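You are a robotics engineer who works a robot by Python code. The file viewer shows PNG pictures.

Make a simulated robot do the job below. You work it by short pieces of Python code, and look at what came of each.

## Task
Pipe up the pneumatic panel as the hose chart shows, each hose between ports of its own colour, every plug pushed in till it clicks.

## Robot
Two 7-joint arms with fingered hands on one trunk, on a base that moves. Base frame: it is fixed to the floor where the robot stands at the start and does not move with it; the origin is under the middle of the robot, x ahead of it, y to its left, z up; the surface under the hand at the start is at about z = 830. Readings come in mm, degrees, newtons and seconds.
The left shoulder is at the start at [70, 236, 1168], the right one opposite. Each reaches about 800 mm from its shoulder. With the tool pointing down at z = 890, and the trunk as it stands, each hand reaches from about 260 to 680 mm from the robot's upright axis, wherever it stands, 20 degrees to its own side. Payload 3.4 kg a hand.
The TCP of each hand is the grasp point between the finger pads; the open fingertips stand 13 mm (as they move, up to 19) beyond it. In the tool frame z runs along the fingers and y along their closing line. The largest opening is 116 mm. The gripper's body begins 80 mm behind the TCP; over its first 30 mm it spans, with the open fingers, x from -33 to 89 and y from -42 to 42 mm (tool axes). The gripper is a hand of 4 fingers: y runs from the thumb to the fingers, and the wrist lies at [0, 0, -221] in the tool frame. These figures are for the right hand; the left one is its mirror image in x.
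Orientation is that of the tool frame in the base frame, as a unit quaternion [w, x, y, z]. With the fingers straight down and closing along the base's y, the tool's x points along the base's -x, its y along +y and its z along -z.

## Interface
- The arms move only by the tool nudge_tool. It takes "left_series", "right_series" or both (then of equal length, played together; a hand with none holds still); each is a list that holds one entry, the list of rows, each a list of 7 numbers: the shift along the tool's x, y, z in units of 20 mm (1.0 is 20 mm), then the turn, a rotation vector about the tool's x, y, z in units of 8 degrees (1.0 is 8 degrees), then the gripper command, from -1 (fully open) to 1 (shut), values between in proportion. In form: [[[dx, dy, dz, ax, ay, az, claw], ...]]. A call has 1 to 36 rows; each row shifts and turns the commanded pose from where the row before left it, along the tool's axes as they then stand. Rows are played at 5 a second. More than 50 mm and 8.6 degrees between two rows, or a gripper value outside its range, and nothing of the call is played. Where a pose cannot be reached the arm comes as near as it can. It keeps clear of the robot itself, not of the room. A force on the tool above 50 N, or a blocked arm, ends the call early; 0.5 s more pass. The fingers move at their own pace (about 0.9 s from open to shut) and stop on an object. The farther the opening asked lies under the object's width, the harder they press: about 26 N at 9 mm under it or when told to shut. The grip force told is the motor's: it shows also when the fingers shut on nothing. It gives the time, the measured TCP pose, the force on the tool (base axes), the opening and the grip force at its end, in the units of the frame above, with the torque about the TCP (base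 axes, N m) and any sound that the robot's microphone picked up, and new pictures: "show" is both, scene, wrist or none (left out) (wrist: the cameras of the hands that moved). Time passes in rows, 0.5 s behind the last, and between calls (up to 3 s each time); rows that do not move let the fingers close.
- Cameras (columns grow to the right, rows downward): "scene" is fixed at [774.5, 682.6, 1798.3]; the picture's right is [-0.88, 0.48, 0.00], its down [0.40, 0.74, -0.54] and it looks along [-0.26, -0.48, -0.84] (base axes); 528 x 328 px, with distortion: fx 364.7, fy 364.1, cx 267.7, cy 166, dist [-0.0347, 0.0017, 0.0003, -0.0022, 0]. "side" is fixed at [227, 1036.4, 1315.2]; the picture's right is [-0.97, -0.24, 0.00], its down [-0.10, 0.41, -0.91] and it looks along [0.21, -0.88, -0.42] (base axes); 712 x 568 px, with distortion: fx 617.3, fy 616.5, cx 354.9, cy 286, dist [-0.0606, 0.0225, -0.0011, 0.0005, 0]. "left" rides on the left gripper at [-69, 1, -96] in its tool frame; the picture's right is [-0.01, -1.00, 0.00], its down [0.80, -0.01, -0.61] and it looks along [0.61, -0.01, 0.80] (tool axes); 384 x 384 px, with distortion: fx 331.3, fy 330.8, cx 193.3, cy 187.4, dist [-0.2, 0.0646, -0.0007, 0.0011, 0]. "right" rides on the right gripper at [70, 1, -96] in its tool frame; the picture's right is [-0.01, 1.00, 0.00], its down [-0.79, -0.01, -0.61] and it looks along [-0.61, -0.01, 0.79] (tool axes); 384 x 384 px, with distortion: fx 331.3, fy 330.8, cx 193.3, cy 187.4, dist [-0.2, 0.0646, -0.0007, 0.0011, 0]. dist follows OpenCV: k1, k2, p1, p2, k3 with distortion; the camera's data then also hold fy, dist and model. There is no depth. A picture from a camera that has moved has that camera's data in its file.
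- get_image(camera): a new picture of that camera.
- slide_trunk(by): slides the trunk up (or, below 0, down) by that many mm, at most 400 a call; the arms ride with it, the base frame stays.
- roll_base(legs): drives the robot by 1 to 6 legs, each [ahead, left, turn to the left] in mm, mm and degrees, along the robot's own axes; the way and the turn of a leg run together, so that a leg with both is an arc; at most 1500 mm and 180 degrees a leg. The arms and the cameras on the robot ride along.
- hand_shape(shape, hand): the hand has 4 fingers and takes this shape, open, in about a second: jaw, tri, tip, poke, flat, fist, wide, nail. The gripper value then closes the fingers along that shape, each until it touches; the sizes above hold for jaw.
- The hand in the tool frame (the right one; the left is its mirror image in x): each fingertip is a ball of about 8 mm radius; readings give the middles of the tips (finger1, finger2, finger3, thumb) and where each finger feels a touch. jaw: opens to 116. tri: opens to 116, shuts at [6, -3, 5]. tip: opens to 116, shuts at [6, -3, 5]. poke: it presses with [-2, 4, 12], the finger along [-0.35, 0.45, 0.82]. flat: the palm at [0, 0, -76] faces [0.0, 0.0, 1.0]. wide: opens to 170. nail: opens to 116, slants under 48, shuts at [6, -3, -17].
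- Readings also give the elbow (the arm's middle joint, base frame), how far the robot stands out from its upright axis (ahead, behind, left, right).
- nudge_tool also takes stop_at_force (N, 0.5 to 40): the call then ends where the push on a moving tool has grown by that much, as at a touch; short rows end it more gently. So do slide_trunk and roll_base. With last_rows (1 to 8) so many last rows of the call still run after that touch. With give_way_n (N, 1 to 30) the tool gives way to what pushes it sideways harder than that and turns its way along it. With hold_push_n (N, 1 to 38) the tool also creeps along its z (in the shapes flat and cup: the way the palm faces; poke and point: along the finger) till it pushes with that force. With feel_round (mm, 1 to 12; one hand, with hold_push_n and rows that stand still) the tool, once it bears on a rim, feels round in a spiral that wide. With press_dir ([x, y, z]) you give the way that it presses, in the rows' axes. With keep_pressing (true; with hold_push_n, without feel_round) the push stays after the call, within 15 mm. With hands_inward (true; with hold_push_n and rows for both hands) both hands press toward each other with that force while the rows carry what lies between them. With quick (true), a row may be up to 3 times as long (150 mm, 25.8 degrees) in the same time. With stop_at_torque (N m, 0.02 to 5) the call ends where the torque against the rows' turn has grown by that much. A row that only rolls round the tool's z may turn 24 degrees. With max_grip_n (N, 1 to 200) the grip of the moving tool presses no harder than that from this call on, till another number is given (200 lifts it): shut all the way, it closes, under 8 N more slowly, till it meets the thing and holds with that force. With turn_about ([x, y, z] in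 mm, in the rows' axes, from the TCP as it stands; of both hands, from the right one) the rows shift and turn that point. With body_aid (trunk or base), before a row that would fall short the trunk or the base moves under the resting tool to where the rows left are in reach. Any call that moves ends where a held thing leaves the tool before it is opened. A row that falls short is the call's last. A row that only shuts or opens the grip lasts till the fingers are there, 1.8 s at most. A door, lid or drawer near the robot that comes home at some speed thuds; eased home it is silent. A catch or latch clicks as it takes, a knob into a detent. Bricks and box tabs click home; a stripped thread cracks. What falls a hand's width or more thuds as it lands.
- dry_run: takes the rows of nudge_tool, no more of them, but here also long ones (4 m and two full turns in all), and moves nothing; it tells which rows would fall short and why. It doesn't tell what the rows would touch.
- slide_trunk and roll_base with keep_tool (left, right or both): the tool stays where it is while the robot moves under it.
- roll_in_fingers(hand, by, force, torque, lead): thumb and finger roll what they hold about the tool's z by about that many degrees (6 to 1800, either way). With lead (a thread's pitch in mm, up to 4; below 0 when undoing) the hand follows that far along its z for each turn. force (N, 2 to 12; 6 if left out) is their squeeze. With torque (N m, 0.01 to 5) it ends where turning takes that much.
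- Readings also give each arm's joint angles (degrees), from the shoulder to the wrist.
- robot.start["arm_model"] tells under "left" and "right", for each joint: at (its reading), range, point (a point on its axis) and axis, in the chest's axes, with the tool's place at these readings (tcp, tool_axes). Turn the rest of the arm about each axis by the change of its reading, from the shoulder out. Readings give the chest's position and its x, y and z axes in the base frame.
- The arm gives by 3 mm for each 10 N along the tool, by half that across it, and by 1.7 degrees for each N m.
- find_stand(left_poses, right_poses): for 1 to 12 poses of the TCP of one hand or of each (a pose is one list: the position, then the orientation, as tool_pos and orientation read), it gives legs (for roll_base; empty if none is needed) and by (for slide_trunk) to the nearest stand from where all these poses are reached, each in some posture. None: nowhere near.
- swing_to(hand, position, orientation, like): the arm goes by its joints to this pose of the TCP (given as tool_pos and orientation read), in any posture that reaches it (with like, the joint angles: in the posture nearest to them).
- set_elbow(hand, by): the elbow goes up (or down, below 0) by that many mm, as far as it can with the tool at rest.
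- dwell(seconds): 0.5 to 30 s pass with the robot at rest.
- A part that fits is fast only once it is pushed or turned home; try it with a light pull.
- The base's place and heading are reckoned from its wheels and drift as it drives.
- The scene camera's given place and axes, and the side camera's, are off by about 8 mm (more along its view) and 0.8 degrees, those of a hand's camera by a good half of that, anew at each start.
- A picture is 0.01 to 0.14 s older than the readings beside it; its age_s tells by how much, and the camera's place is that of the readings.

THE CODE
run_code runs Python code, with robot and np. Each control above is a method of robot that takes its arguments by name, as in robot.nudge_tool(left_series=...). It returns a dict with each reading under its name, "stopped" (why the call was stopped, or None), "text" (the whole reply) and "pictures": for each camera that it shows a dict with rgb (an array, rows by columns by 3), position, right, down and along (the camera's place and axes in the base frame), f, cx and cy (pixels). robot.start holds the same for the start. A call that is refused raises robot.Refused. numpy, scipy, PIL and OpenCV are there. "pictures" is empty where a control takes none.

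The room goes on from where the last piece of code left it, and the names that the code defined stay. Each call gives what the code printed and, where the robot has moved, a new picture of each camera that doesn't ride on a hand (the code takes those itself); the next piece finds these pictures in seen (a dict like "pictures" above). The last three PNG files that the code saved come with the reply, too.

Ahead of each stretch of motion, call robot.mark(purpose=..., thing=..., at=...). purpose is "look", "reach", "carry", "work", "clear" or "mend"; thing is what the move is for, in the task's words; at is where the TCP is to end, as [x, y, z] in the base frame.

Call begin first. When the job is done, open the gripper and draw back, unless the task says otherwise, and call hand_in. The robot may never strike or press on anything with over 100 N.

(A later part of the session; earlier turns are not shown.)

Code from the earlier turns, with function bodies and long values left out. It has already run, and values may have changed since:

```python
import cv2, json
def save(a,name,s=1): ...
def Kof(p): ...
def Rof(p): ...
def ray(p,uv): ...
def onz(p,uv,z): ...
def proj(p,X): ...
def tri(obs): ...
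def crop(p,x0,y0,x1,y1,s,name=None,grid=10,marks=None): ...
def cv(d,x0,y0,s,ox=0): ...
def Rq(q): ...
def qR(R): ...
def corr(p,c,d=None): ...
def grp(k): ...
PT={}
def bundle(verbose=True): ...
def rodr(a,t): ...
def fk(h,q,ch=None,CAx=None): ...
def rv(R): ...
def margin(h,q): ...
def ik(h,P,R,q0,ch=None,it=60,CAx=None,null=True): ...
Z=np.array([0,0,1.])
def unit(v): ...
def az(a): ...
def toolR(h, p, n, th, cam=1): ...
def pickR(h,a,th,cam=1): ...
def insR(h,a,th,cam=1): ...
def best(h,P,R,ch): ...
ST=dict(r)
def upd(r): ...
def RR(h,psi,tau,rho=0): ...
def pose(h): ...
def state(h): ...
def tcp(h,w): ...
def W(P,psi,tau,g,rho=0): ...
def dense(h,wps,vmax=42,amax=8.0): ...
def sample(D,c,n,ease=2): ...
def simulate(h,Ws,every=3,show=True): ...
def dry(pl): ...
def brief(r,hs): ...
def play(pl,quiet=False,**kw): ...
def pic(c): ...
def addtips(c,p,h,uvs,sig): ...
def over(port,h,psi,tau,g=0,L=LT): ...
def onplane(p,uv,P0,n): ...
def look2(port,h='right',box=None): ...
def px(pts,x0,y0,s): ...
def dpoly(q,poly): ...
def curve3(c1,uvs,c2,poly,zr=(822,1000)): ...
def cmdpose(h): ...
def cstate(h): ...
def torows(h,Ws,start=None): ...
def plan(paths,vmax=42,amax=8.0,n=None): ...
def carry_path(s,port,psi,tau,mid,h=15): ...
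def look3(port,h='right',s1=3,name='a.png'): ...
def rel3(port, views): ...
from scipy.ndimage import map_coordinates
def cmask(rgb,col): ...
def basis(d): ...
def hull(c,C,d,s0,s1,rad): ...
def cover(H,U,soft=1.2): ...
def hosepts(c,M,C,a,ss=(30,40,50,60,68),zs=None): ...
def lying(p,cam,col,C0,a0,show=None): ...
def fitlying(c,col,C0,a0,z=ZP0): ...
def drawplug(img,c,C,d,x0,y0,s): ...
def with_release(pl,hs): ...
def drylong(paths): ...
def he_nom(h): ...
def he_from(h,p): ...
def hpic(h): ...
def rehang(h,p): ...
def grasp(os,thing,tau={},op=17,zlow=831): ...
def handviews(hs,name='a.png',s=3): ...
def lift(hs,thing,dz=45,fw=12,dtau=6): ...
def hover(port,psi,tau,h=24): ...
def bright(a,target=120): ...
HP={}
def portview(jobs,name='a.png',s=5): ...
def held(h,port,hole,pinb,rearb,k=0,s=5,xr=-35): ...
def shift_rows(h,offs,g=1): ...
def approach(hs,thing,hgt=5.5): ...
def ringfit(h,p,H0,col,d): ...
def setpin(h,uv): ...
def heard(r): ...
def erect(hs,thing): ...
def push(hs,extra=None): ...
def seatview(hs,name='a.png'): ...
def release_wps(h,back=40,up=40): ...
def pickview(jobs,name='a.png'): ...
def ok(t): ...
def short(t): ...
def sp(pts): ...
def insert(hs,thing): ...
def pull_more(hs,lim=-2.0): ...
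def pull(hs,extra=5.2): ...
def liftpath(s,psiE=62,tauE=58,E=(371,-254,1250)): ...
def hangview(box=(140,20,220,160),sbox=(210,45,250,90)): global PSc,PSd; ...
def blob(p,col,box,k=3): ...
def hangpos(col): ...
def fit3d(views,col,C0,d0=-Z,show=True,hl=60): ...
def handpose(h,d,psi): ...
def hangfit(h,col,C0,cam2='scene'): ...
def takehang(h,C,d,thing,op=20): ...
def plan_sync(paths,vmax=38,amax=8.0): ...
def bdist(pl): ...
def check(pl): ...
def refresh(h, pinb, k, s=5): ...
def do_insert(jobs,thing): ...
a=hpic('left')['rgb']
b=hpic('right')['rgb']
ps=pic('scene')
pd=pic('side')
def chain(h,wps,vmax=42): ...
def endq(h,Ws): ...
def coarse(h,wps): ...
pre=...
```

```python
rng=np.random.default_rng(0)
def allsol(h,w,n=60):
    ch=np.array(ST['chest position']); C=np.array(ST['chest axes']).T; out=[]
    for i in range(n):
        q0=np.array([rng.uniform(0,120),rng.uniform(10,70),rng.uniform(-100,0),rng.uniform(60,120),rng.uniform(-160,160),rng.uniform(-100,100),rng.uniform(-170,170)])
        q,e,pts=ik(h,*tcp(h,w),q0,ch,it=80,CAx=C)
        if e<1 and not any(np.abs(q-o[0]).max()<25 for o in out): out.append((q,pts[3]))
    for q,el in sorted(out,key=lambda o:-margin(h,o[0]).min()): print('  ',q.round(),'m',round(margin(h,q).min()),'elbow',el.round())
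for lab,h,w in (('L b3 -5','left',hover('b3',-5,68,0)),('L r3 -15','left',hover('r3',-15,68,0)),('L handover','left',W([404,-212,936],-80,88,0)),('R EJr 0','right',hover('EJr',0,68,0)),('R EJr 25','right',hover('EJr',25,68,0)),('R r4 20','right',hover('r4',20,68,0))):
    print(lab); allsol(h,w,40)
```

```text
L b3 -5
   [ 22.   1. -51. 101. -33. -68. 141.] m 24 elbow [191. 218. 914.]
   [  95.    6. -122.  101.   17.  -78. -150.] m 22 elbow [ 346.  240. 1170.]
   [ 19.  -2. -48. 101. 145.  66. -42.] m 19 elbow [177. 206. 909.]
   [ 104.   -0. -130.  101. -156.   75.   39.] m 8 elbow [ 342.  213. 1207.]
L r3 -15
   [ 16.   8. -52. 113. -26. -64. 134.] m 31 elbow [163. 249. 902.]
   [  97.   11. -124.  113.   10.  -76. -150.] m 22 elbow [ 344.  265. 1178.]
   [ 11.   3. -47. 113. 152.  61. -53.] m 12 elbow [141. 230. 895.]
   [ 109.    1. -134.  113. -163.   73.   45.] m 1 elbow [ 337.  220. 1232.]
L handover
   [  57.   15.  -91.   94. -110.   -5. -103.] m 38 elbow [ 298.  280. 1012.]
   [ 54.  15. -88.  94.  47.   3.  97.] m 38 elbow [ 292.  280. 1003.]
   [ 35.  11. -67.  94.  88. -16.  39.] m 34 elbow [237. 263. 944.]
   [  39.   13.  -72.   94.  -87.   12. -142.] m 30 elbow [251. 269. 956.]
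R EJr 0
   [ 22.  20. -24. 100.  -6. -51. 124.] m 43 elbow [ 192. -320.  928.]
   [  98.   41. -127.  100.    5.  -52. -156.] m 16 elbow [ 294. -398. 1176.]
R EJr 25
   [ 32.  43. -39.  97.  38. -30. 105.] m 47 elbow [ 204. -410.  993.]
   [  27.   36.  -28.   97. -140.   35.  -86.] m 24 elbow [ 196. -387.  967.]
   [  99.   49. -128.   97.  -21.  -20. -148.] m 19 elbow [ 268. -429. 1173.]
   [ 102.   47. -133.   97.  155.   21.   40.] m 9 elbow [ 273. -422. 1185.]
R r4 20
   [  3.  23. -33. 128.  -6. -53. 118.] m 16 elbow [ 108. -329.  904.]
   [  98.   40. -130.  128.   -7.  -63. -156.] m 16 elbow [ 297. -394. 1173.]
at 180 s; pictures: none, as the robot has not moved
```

```python
print({k:PT[k].round() for k in PT if k[:2] in ('B4','R4')})
A=PT['B4_N']-28*az(177)
pl=plan({'right':release_wps('right',40,40)+[W([520,-280,1000],45,48,20),W([370,-470,955],12,16,16),W([A[0],A[1],870],-3,0,15)],
         'left':release_wps('left',40,35)+[W([455,120,965],-82,76,26),W([402,70,980],-80,80,26),W([400,-30,980],-80,82,26)]})
good=check(pl)
simulate('right',pl['right']); simulate('left',pl['left'])
```

```text
{'B4_F': array([ 716., -566.,  829.]), 'B4_N': array([ 265., -544.,  829.]), 'R4_F': array([ 813., -485.,  829.]), 'R4_N': array([ 362., -454.,  829.])}
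17 ['every row is in reach'] {'right': 17, 'left': 6}
0 [ 619. -130.  929.   60.   66.    0.   23.] [  64.   47.  -75.   80.  -50.   32. -155.] 0.0 [ 260. -419. 1077.]
3 [ 563. -219.  988.   54.   56.    0.   22.] [  72.   68.  -76.  100.  -66.   39. -128.] 0.0 [ 196. -480. 1128.]
6 [ 494. -315.  998.   40.   43.    0.   19.] [  77.   87.  -76.  114.  -79.   49. -107.] 0.0 [ 115. -509. 1158.]
9 [ 425. -406.  980.   24.   28.    0.   17.] [ 75.  99. -75. 118. -85.  61. -95.] 0.0 [  58. -511. 1173.]
12 [ 355. -486.  945.    9.   13.    0.   16.] [ 68. 107. -75. 115. -87.  70. -90.] 0.0 [  26. -507. 1187.]
15 [ 299. -540.  880.   -2.    1.    0.   15.] [ 59. 107. -80. 106. -87.  68. -89.] 0.0 [  30. -507. 1191.]
16 [ 293. -546.  870.   -3.   -0.    0.   15.] [ 57. 106. -80. 104. -86.  67. -89.] 0.0 [  33. -508. 1191.]
0 [527.  75. 913. -84.  71.   0.  22.] [  43.   41.  -51.   84.  -57.   55. -166.] 0.0 [ 236.  397. 1012.]
3 [512. 113. 951. -84.  69.   0.  25.] [  35.   43.  -35.   92.  -66.   64. -157.] 0.0 [ 212.  410. 1003.]
6 [456. 120. 965. -82.  76.   0.  26.] [  15.   44.  -17.  108.  -67.   63. -155.] 0.0 [150. 419. 972.]
9 [409.  88. 978. -80.  79.   0.  26.] [   3.   40.  -11.  122.  -74.   59. -149.] 0.0 [111. 408. 951.]
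12 [401.  30. 980. -80.  81.   0.  26.] [   6.   36.  -20.  124.  -83.   52. -143.] 0.0 [124. 386. 938.]
15 [400. -23. 980. -80.  82.   0.  26.] [  14.   33.  -32.  123.  -90.   45. -137.] 0.0 [151. 369. 935.]
16 [400. -30. 980. -80.  82.   0.  26.] [  15.   33.  -34.  122.  -91.   43. -136.] 0.0 [157. 370. 937.]
at 180 s; pictures: scene, side
```

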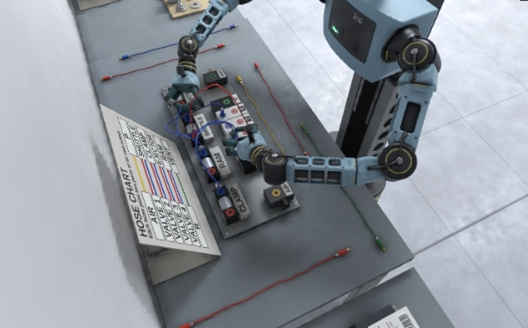

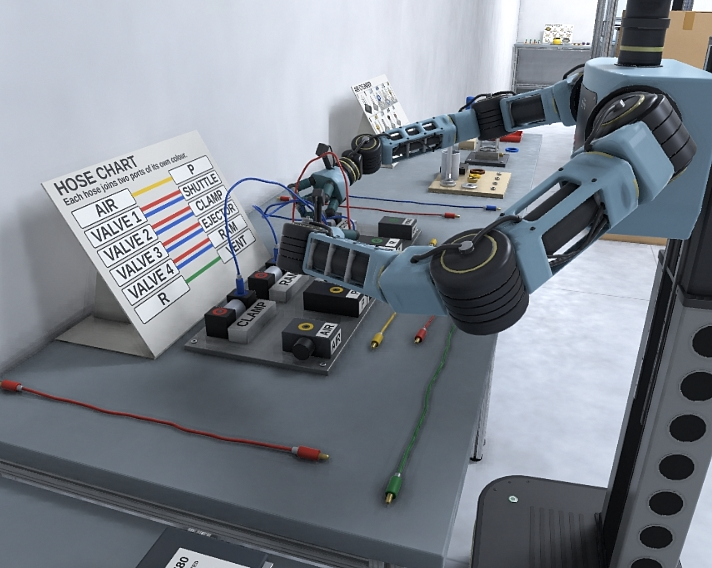

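```python
robot.mark(purpose='reach',thing='blue hose for VALVE 3 to EJECTOR',at=tcp('right',pl['right'][-1])[0].tolist())
r=play(with_release(pl,['left','right']),stop_at_force=None) if False else play(with_release(pl,['left','right']))
OS=pickview({'right':('b',PT['B4_N'],177)})
crop(pic('side'),160,120,460,380,3,'b.png',grid=0); crop(pic('scene'),150,60,290,200,7,'c.png',grid=0)
```

```text
right G [ 292.6 -547.6  870.2   -2.9   -0.2   -0.1] F [-0.8, -0.1, -0.3] T [0.0, 0.01, -0.02] w 15.5 gf 0.0 q [  83.  106. -100.  103.  -92.   74.  -90.]
left G [399.8 -30.1 979.2 -80.   82.1   0.2] F [-0.6, -0.3, 0.3] T [0.0, 0.0, 0.02] w 25.7 gf 0.1 q [  37.   49.  -59.  122.  -72.   22. -142.]
t 186.1 stopped None ["left joints allow a turn about the tool's z of: [30.0, -360.0]", "right joints allow a turn about the tool's z of: [260.0, -80.0]"]
right C [ 266.1 -543.3  828.9] 176.6 A [ 294.1 -544.8  828.5] -3.3
at 186 s; pictures: scene, side, a.png, b.png, c.png
```

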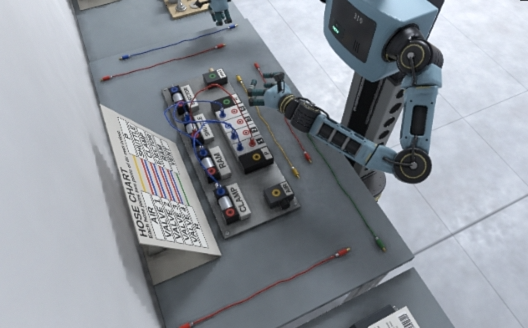

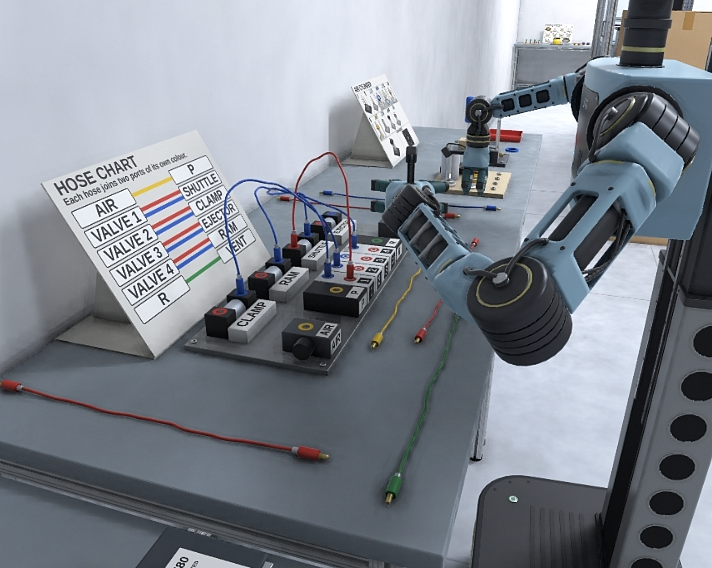

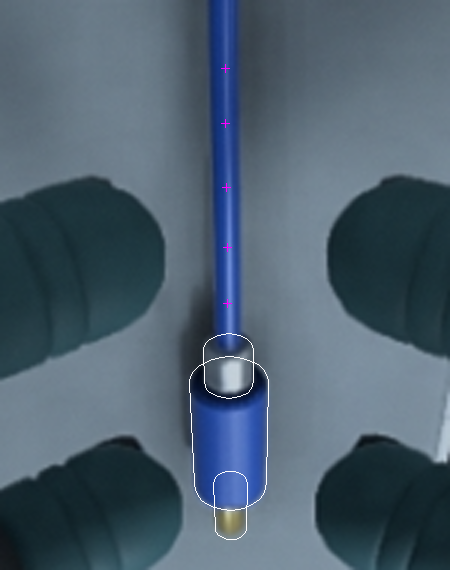

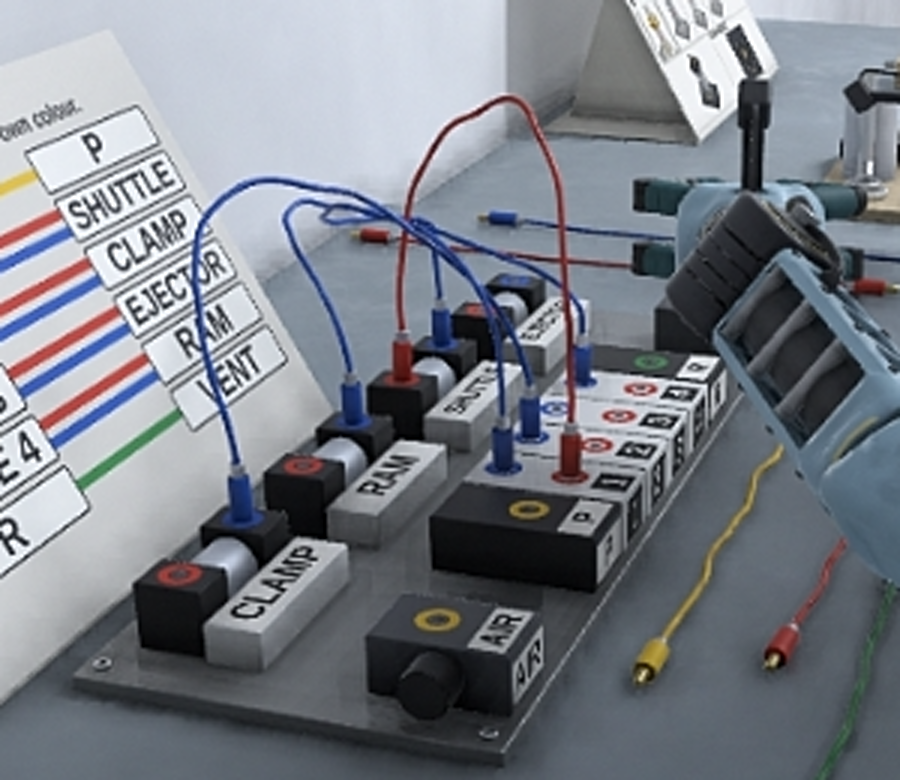

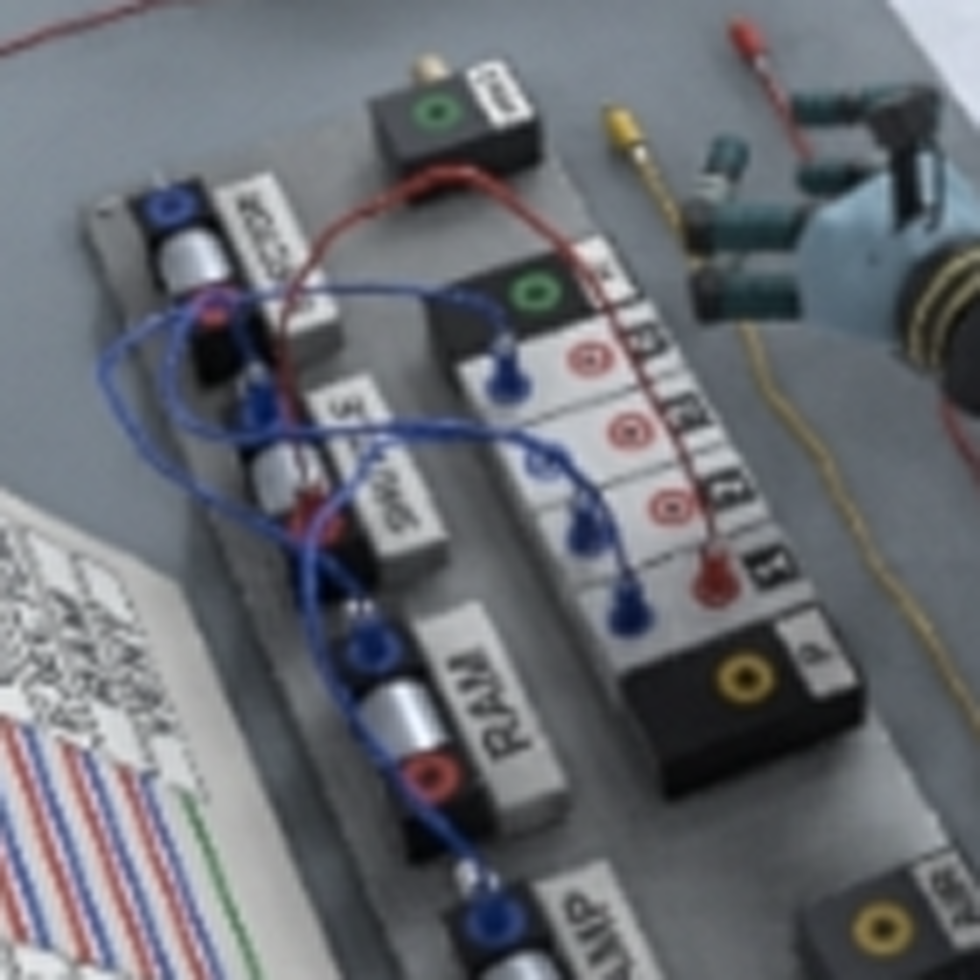

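```python
TH_='blue hose for VALVE 3 to EJECTOR'
r=grasp(OS,TH_,op=15)
handviews(['right'])
pl=plan({'right':liftpath(cstate('right'),66,58,(371,-258,1250))},vmax=30); print(check(pl)); 
```

```text
[[19.8, 8.1, -14.5], [-18.6, 6.8, -15.2], [-19.3, -7.8, -15.0], [19.1, -5.4, -14.2]]
right G [ 294.6 -544.   831.7   -3.1    0.2    0.2] F [-0.2, 0.6, 3.2] T [0.02, -0.01, -0.01] w 0.0 gf 6.7 q [  79.  102. -104.  100.  -92.   64.  -89.]
t 188.8 stopped None ['right_touch: [-, [-19.6, 3.4, -9.4], -, -]', "right joints allow a turn about the tool's z of: [260.0, -80.0]"]
25 ['every row is in reach'] {'right': 29}
True
at 189 s; pictures: scene, side, a.png
```

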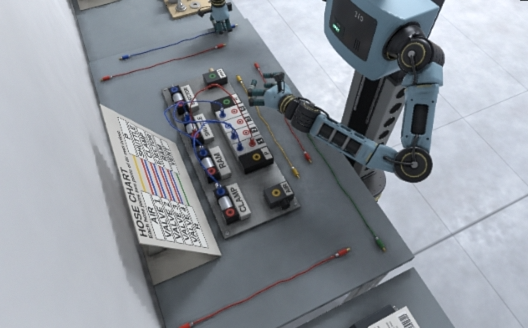

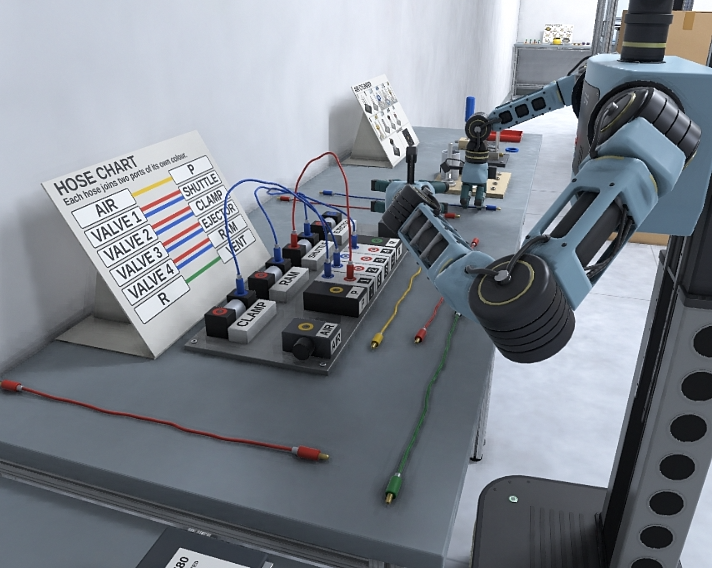

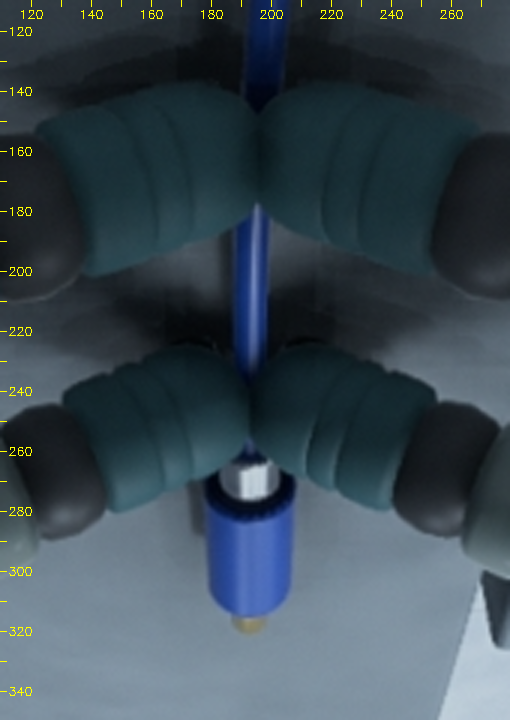

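```python
robot.mark(purpose='carry',thing=TH_,at=tcp('right',pl['right'][-1])[0].tolist())
r=play(pl)
save(np.hstack([hpic('left')['rgb'],hpic('right')['rgb']]),'b.png',1.5)
```

```text
right G [ 371.4 -258.7 1249.3   65.8   57.9    0.1] F [0.1, -1.2, -0.2] T [0.0, -0.01, 0.04] w 0.0 gf 6.9 q [ 105.   91.  -64.  116.  -40.   76. -117.]
t 194.7 stopped None ["right joints allow a turn about the tool's z of: [290.0, -50.0]"]
at 195 s; pictures: scene, side, b.png
```

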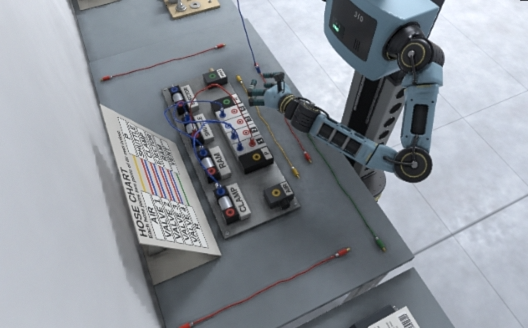

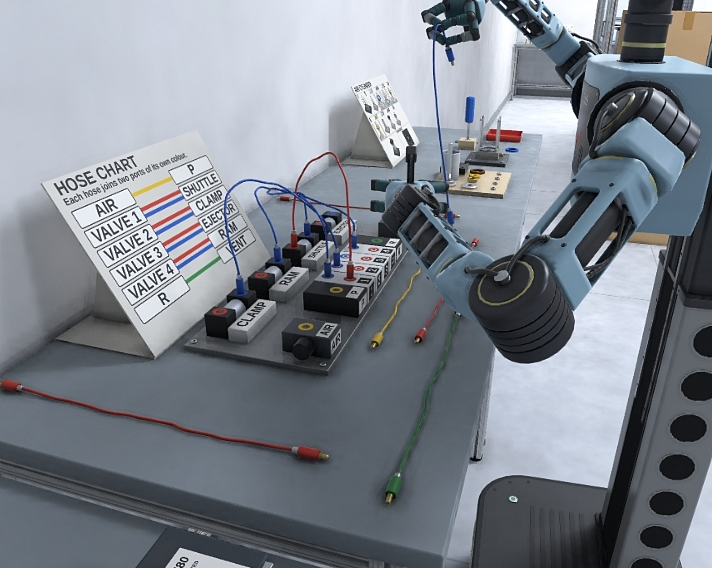

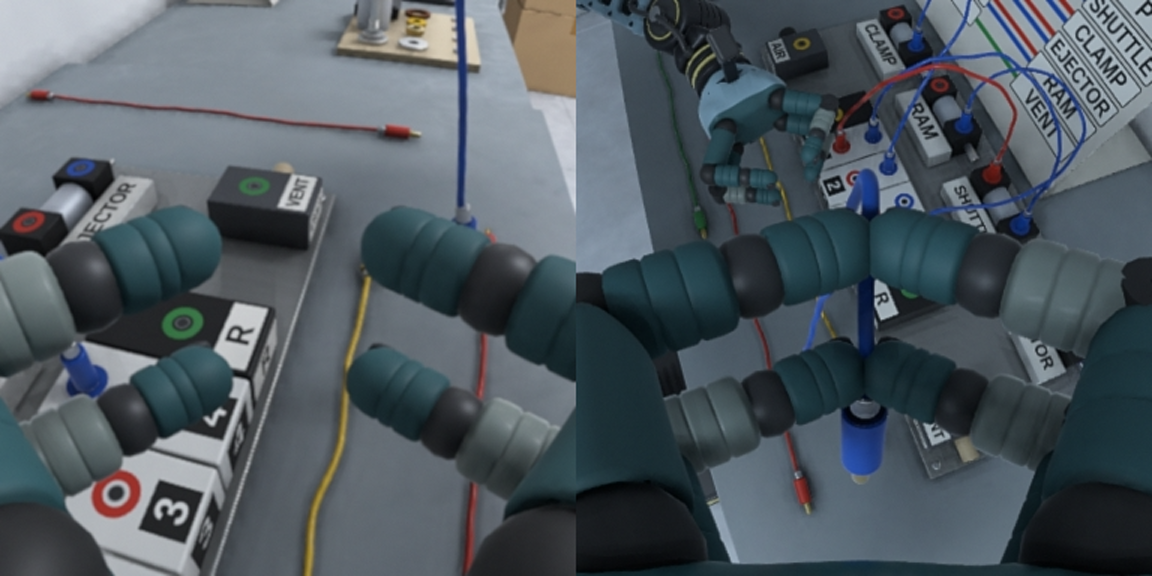

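```python
p=hpic('left'); ps=pic('scene'); pd=pic('side')
save(np.hstack([cv2.resize(p['rgb'],None,fx=1.5,fy=1.5),crop(ps,200,20,296,116,6,grid=0)]),'b.png')
print(proj(corr(p,'left'),[[404,-211,907]]),proj(corr(ps,'scene'),[[404,-211,907]]))
```

```text
[[224.5 129.2]] [[235.2  70.8]]
at 198 s; pictures: b.png
```

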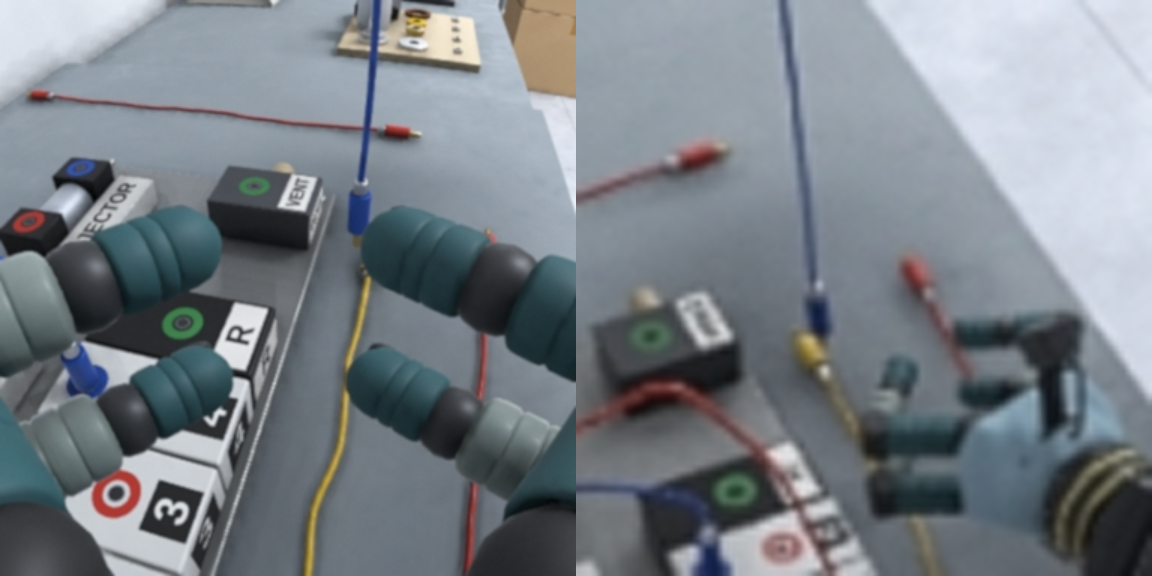

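```python
C,d=hangfit('left','b',[390,-205,900]); print(handpose('left',d,-80))
```

```text
plug [ 394.  -205.1  902.7] dir [-0.006, 0.034, -0.999] A in tool [ 45.1 -37.3 159.9] B in tool [  7.3 -37.1 156. ]
[88.  0.]
at 199 s; pictures: a.png
```

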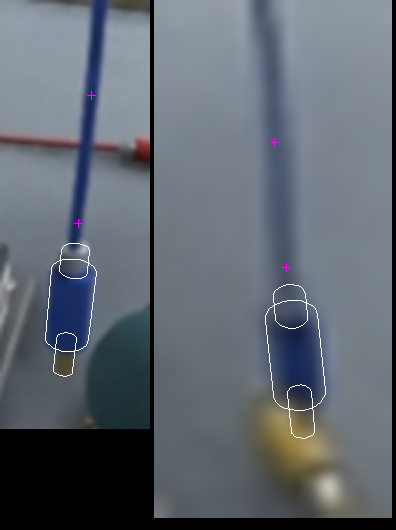

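```python
def reach_hang(h,C,d,psi,thing,col):
    tau,rho=handpose(h,d,psi); tau=min(tau,88); R=RR(h,psi,tau,rho); A=C-28*d
    pl=plan({h:[W(A-32*R[:,2],psi,tau,26,rho)]},vmax=30)
    if not check(pl): return None
    robot.mark(purpose='reach',thing=thing,at=tcp(h,pl[h][-1])[0].tolist()); play(pl)
    return hangfit(h,col,C)
C,d=reach_hang('left',C,d,-80,TH_,'b')
```

```text
7 ['every row is in reach'] {'left': 24}
left G [ 390.6 -175.6  932.   -80.    87.8   -0.3] F [0.0, -0.2, 0.2] T [0.0, -0.02, -0.04] w 25.7 gf 0.1 q [  36.   20.  -71.  102.  -84.   12. -145.]
t 200.6 stopped None ["left joints allow a turn about the tool's z of: [20.0, -360.0]"]
plug [ 399.8 -209.5  898. ] dir [0.024, -0.091, -0.996] A in tool [23.8  3.1 15.1] B in tool [-13.8   2.6  10.1]
at 201 s; pictures: scene, side, a.png
```

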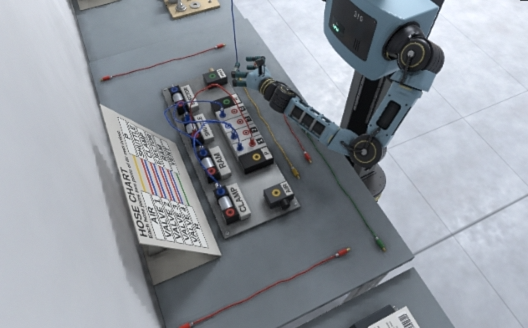

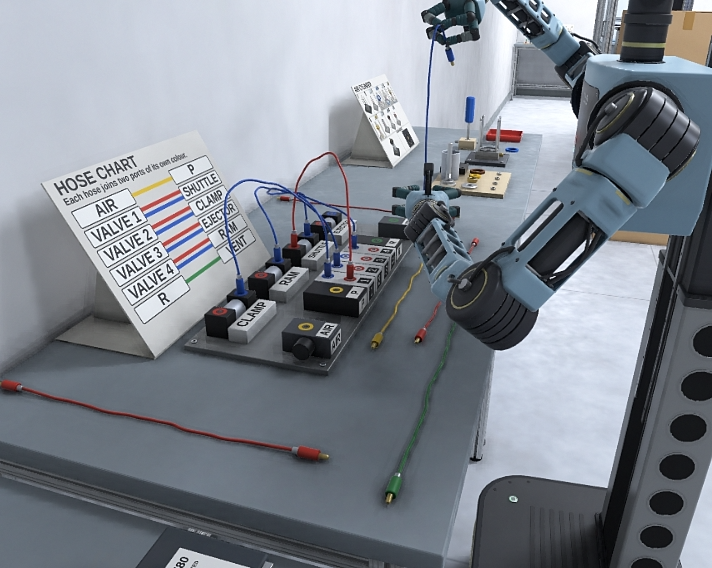

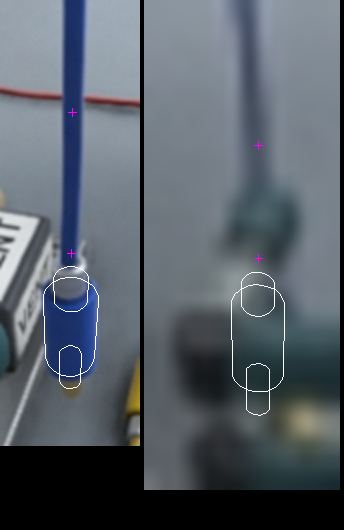

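```python
def hangfit2(h,col,C0,cam2='scene',srange=(55,125)):
    p=hpic(h); p2=pic(cam2); c=corr(p,h); c2=corr(p2,cam2)
    C,d=fit3d([(h,p,1)],col,np.array(C0,float),show=False)
    def score(pp):
        a=pp['rgb'].astype(np.float32); sc={'b':a[...,2]-a[...,0]*1.3,'r':a[...,0]-a[...,1]*1.2}[col]; return cv2.GaussianBlur(sc,(0,0),.8)
    s1=cv2.GaussianBlur(score(p),(0,0),2); s2=score(p2); pts=[]
    for s in np.arange(*srange,6):
        X=np.array(C0,float)+s*Z; v=unit(X-c['position']); n=np.array(c['right']); t=np.arange(-12,12,.2)
        U=proj(c,X+np.outer(t,n))
        if U[:,1].min()<3: continue
        X=X+t[map_coordinates(s1,[U[:,1],U[:,0]],order=3).argmax()]*n; v=unit(X-c['position']); t=np.arange(-25,25,.5)
        U=proj(c2,X+np.outer(t,v)); w=map_coordinates(s2,[U[:,1],U[:,0]],order=3); pts.append(X+t[w.argmax()]*v)
    pts=np.array(pts); print(pts.round(1)); m=np.median(pts,axis=0); v=unit(C-c['position']); o=np.array(c['position'])
    k=((m-o)[:2]@v[:2])/(v[:2]@v[:2]); C2=o+k*v; print('size-only fit',C,'vertical under hose',C2)
    return C2,C,pts
C2,C1,pts=hangfit2('left','b',C)
```

```text
[[ 398.3 -204.7  956.3]
 [ 398.5 -204.5  962.1]
 [ 398.3 -204.4  967.9]
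 [ 398.1 -204.8  973.4]
 [ 398.1 -204.7  979.2]
 [ 398.  -205.1  984.8]
 [ 398.1 -204.5  990.7]
 [ 397.9 -205.4  996.2]
 [ 398.  -206.3 1001.8]]
size-only fit [ 400.1 -210.4  896.8] vertical under hose [ 398.9 -204.5  903.8]
at 201 s; pictures: none, as the robot has not moved
```

```python
C=np.array([398.9,-204.6,903.3]); d=unit(np.array([0.008,0.01,-1]))
takehang('left',C,d,TH_)
```

```text
left G [ 396.8 -203.1  931.7  -79.8   87.7   -0.1] F [0.2, 0.1, 0.4] T [0.0, -0.01, 0.03] w 0.0 gf 6.8 q [  37.   15.  -72.   96.  -86.   11. -144.]
t 203.5 stopped None ["left joints allow a turn about the tool's z of: [20.0, -360.0]"]
[[-18.9, 7.5, -15.8], [19.3, 7.2, -14.3], [19.0, -6.4, -15.3], [-19.3, -4.6, -16.0]]
at 204 s; pictures: scene, side, a.png
```

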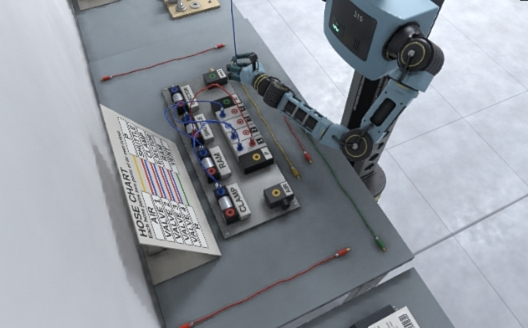

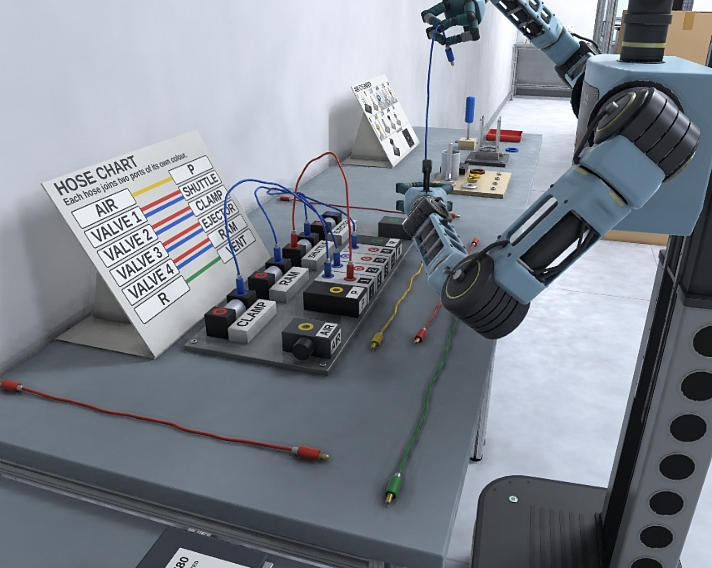

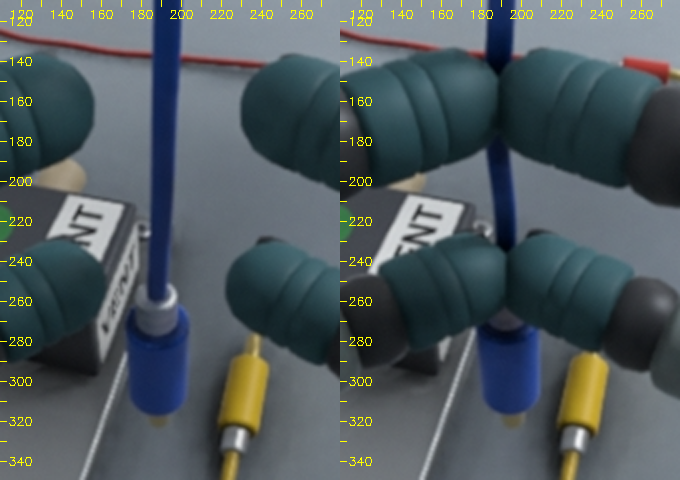

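```python
for psiL in (-5,-12):
    pl=plan_sync({'left':[W([410,-170,965],-70,80,0),W([440,-105,985],-42,70,0),W([480,-45,968],psiL-8,68,0),hover('b3',psiL,68,22)],
              'right':[W([410,-275,1205],65,60,0),W([490,-280,1120],62,62,0),W([575,-270,1010],58,65,0),hover('EJb',55,67,22)]})
    print(check(pl),bdist(pl))
simulate('right',pl['right']); simulate('left',pl['left'],2)
```

```text
14 ['every row is in reach'] {'left': -71, 'right': 14}
True [292. 255. 233. 219. 211. 207. 208. 214. 222. 229. 230. 225. 218. 213.]
13 ['every row is in reach'] {'left': -230, 'right': 14}
True [291. 252. 230. 217. 209. 207. 211. 220. 227. 228. 222. 214. 209.]
0 [ 384. -265. 1235.   66.   59.    0.    0.] [ 102.   91.  -65.  115.  -41.   74. -121.] 0.0 [  88. -512. 1182.]
3 [ 449. -279. 1164.   64.   61.    0.    0.] [  92.   90.  -72.  110.  -42.   63. -135.] 0.0 [  99. -511. 1176.]
6 [ 516. -279. 1088.   61.   63.    0.    0.] [  81.   81.  -75.  101.  -42.   52. -146.] 0.0 [ 138. -504. 1163.]
9 [ 584. -268.  999.   58.   65.    0.    0.] [  63.   67.  -66.   86.  -44.   45. -156.] 0.0 [ 191. -480. 1117.]
12 [ 631. -247.  942.   55.   67.    0.    0.] [  49.   50.  -48.   72.  -58.   47. -158.] 0.0 [ 226. -435. 1054.]
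0 [ 400. -192.  944.  -77.   85.   -0.    0.] [  37.   16.  -70.  101. -116.   14. -113.] 0.0 [240. 286. 958.]
2 [ 417. -154.  973.  -64.   77.    0.    0.] [  21.   10.  -52.  114. -151.   41.  -93.] 0.0 [186. 261. 919.]
4 [ 432. -121.  983.  -49.   71.    0.    0.] [   4.    4.  -37.  122. -164.   58.  -93.] 116.4 [113. 234. 896.]
6 [450. -83. 983. -34.  69.   0.   0.] [ 122.    6. -132.  123. -164.   61.   41.] 69.6 [ 312.  242. 1297.]
8 [471. -50. 972. -23.  68.   0.   0.] [ 114.    9. -128.  122. -164.   69.   37.] 0.0 [ 327.  253. 1262.]
10 [512. -40. 953. -15.  68.   0.   0.] [ 109.    6. -129.  112. -161.   70.   36.] 0.0 [ 335.  243. 1239.]
12 [544. -39. 937. -12.  68.   0.   0.] [ 106.    4. -130.  104. -160.   67.   37.] 0.0 [ 338.  231. 1226.]
at 204 s; pictures: scene, side
```

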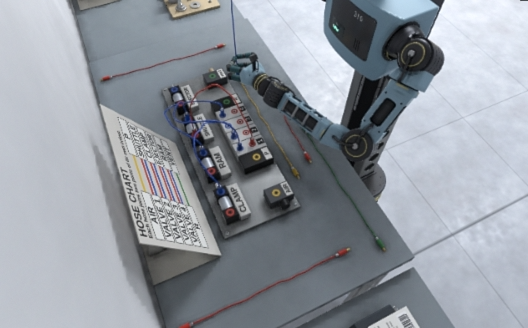

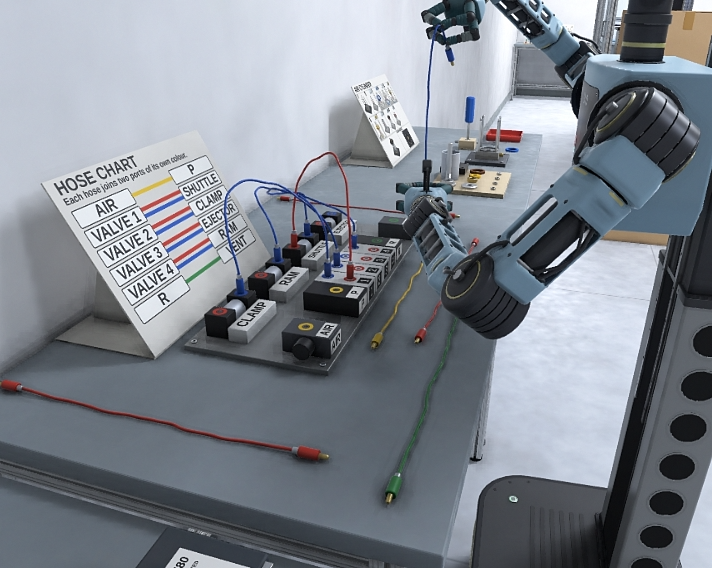

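```python
def mk(psiL):
    return plan_sync({'left':[W([410,-170,965],-70,80,0),W([440,-105,985],-42,70,0),W([480,-45,968],psiL-8,68,0),hover('b3',psiL,68,22)],
              'right':[W([410,-275,1205],65,60,0),W([490,-280,1120],62,62,0),W([575,-270,1010],58,65,0),hover('EJb',55,67,22)]})
for psiL in (-15,-5,5,15):
    pl=mk(psiL); ex={'left':np.vstack([pl['left'],W(PT['b3']+55*Z+15*az(psiL),psiL,68,0),W(PT['b3']+35*Z,psiL,68,0)]),'right':np.vstack([pl['right'],W(PT['EJb']+55*Z+15*az(55),55,67,0),W(PT['EJb']+35*Z,55,67,0)])}
    r=robot.dry_run(**{h+'_series':[torows(h,Ws)] for h,Ws in ex.items()}); print(psiL,r['text'][:900]); 
print([k for k in r])
```

```text
-15 every row is in reach
left fingertips at the last pose, as now bent (base frame): [[538.0, -31.0, 936.0], [523.0, -29.0, 900.0], [520.0, -41.0, 900.0], [534.0, -43.0, 936.0]]
right fingertips at the last pose, as now bent (base frame): [[633.0, -258.0, 942.0], [623.0, -270.0, 907.0], [613.0, -263.0, 907.0], [623.0, -251.0, 942.0]]
-5 every row is in reach
left fingertips at the last pose, as now bent (base frame): [[536.0, -28.0, 936.0], [522.0, -29.0, 900.0], [521.0, -41.0, 900.0], [535.0, -41.0, 936.0]]
right fingertips at the last pose, as now bent (base frame): [[633.0, -258.0, 942.0], [623.0, -270.0, 907.0], [613.0, -263.0, 907.0], [623.0, -251.0, 942.0]]
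5 every row is in reach
left fingertips at the last pose, as now bent (base frame): [[535.0, -25.0, 936.0], [521.0, -28.0, 900.0], [522.0, -40.0, 900.0], [536.0, -38.0, 936.0]]
right fingertips at the last pose, as now bent (base frame): [[633.0, -257.0, 942.0], [623.0, -270.0, 907.0], [613.0, -263.0, 907.0], [623.0, -250.0, 942.0]]
15 every row is in reach
left fingertips at the last pose, as now bent (base frame): [[533.0, -23.0, 936.0], [520.0, -29.0, 900.0], [523.0, -40.0, 900.0], [537.0, -35.0, 936.0]]
right fingertips at the last pose, as now bent (base frame): [[633.0, -258.0, 942.0], [623.0, -270.0, 907.0], [613.0, -263.0, 907.0], [623.0, -251.0, 942.0]]
['stopped', 'text', 'every row is in reach', 'left fingertips at the last pose, as now bent (base frame)', 'right fingertips at the last pose, as now bent (base frame)', 'pictures']
at 204 s; pictures: scene, side
```

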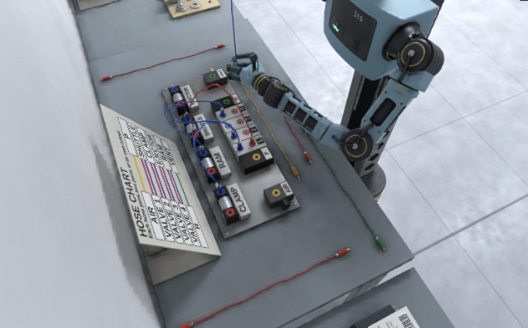

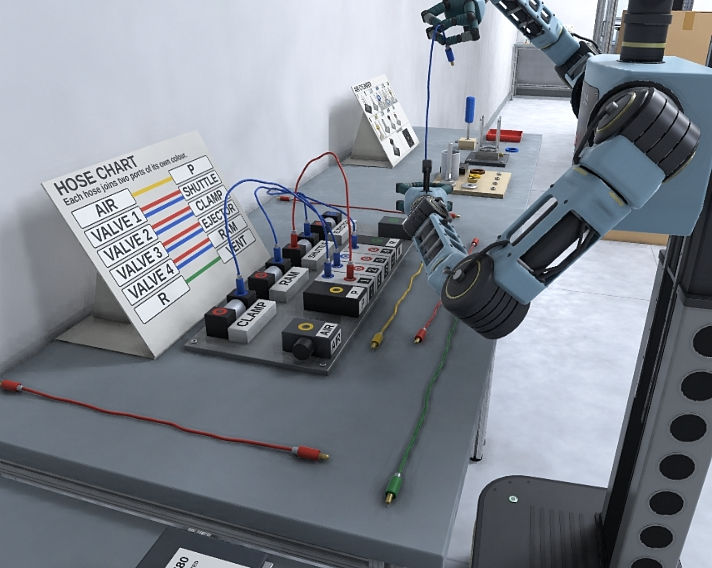

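```python
pl=plan_sync({'left':[W([410,-170,965],-70,80,0),W([440,-105,985],-42,70,0),W([480,-45,968],-13,68,0),hover('b3',-5,68,22)],
              'right':[W([410,-275,1205],65,60,0),W([490,-280,1120],62,62,0),W([575,-270,1010],58,65,0),hover('EJb',55,67,22)]},vmax=30,amax=6)
if check(pl):
    robot.mark(purpose='carry',thing=TH_,at=tcp('left',pl['left'][-1])[0].tolist()); r=play(pl)
    portview({'left':'b3','right':'EJb'}); save(np.hstack([HP['left']['rgb'],HP['right']['rgb']]),'b.png',1.5)
```

```text
17 ['every row is in reach'] {'left': -113, 'right': 15}
left G [543.6 -37.5 936.1  -4.9  67.9  -0. ] F [0.0, 0.3, -0.2] T [0.0, 0.01, 0.02] w 0.0 gf 6.9 q [  98.    6. -122.  102.   20.  -77. -151.]
right G [ 632.8 -245.4  943.2   54.9   67.3   -0.1] F [-0.4, -0.2, 0.7] T [0.0, -0.01, 0.01] w 0.0 gf 6.8 q [  67.   56.  -78.   73.  -33.   39. -169.]
t 208.2 stopped None ["left joints allow a turn about the tool's z of: [50.0, -300.0]", "right joints allow a turn about the tool's z of: [360.0, -10.0]"]
at 208 s; pictures: scene, side, a.png, b.png
```

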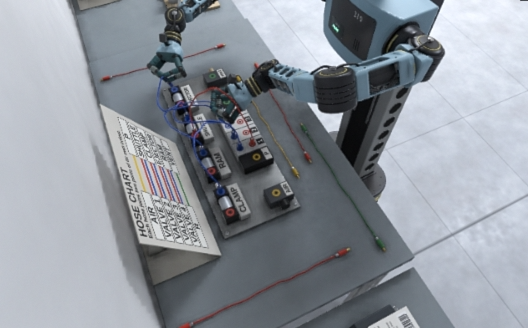

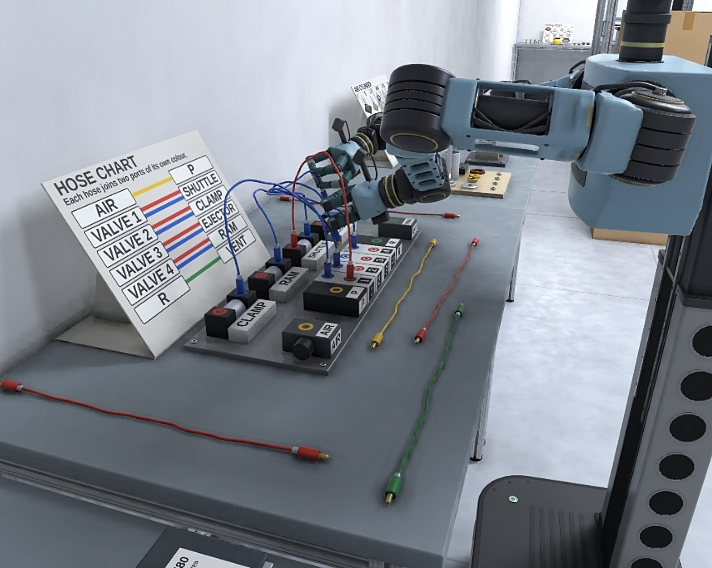

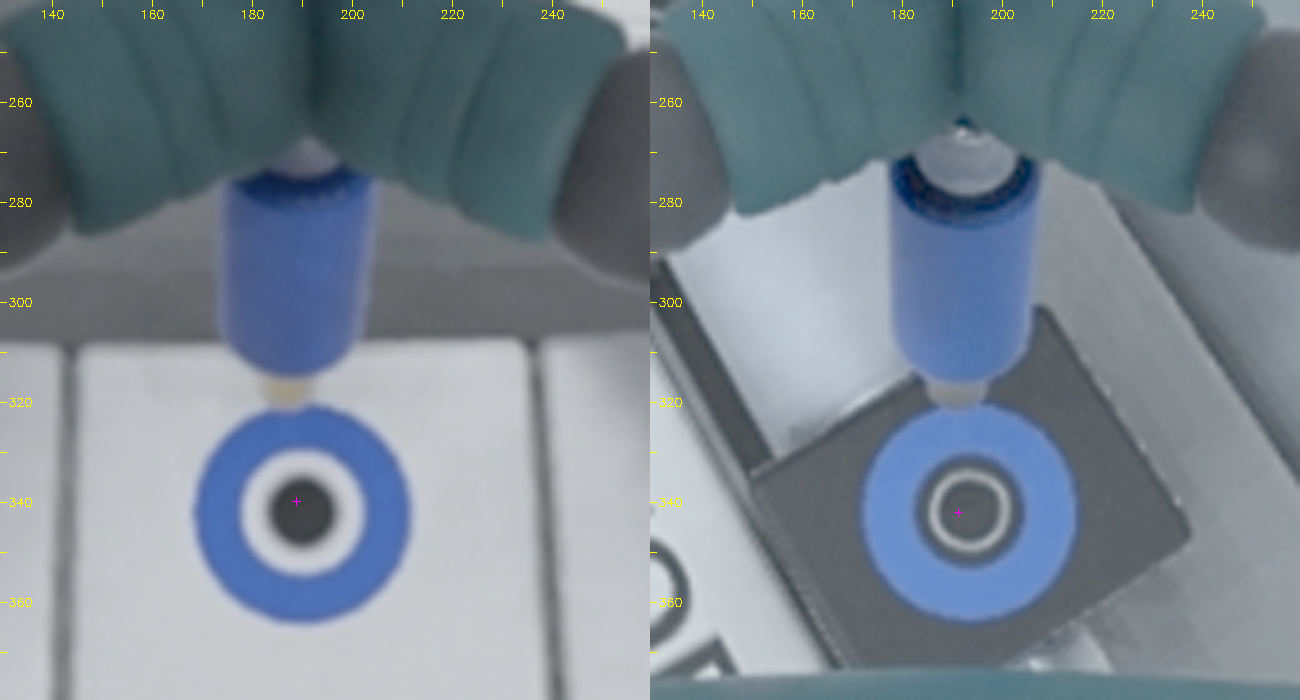

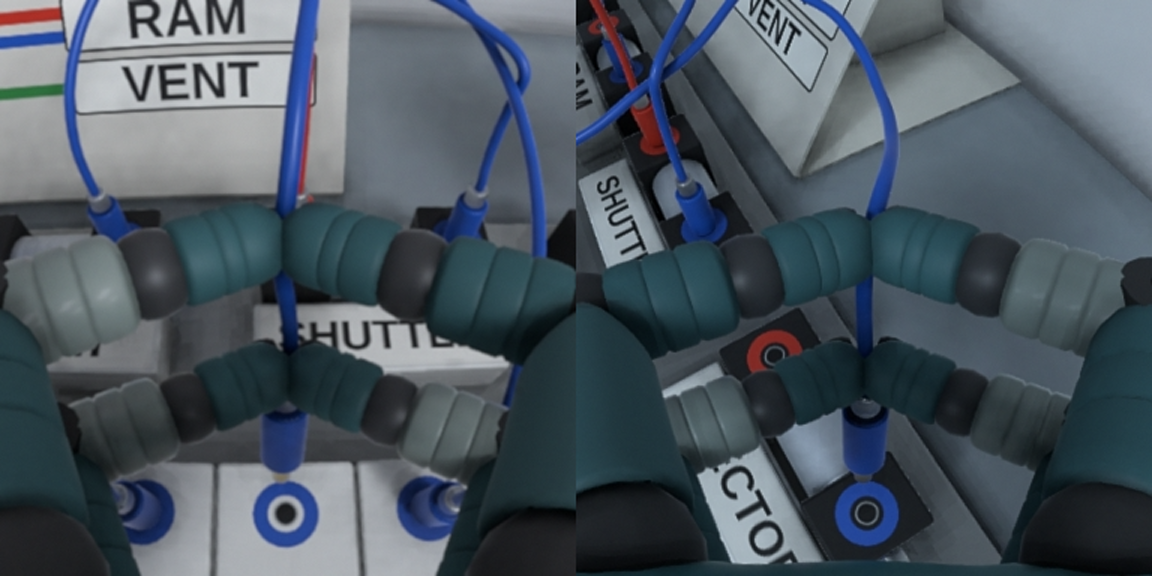

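```python
done=do_insert({'left':('b3',(302,512),(286,410),(300,203)),'right':('EJb',(969,510),(957,410),(965,226))},TH_)
```

```text
left pin drift px [0. 0.] 1.0
left hole-map [-1.2 -0.6  0. ] tip-hole [10.6  0.7 21.2] tip [ 69.5   2.5 -12.6] rear [ 35.    1.2 -11.5] tilt 24
right pin drift px [0. 0.] 1.0
right hole-map [ 1.1 -0.5  0. ] tip-hole [ 5.3  9.3 24.5] tip [-69.5  -0.7 -14.6] rear [-35.    0.3 -15.2] tilt 22
left G [535.4 -37.2 921.   -5.   67.8  -0.1] F [-0.9, 0.5, -0.7] T [-0.02, 0.0, 0.03] w 0.0 gf 7.3 q [  96.    5. -123.  102.   18.  -78. -149.]
right G [ 627.  -255.4  924.3   54.8   67.2   -0.1] F [0.4, -0.6, 0.0] T [0.05, -0.02, 0.01] w 0.0 gf 7.0 q [  59.   56.  -70.   72.  -37.   40. -170.]
t 210.0 stopped None ["left joints allow a turn about the tool's z of: [50.0, -310.0]", "right joints allow a turn about the tool's z of: [360.0, -10.0]"]
left tip-hole [ 0.4 -1.   6.2] res 0.04
right tip-hole [-1.  -0.2  5.6] res 0.04
erect {'left': [0.6, -0.1, 4.4], 'right': [-0.2, 0.1, 3.6]} None []
push {'left': [2.5, 0.3, 14.8], 'right': [0.4, -0.3, 16.2]} None ['heard: snap, snap']
left J over port [-2.3 -0.7 29.8]
right J over port [-1.9 -1.3 28.4]
snapped all: True
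pull {'left': [-1.7, 0.3, -4.8], 'right': [-0.8, -1.7, -4.3]} []
left J over port [-0.8 -0.6 33.8]
right J over port [ 1.1 -1.9 31.5]
at 215 s; pictures: scene, side, b.png, a.png
```

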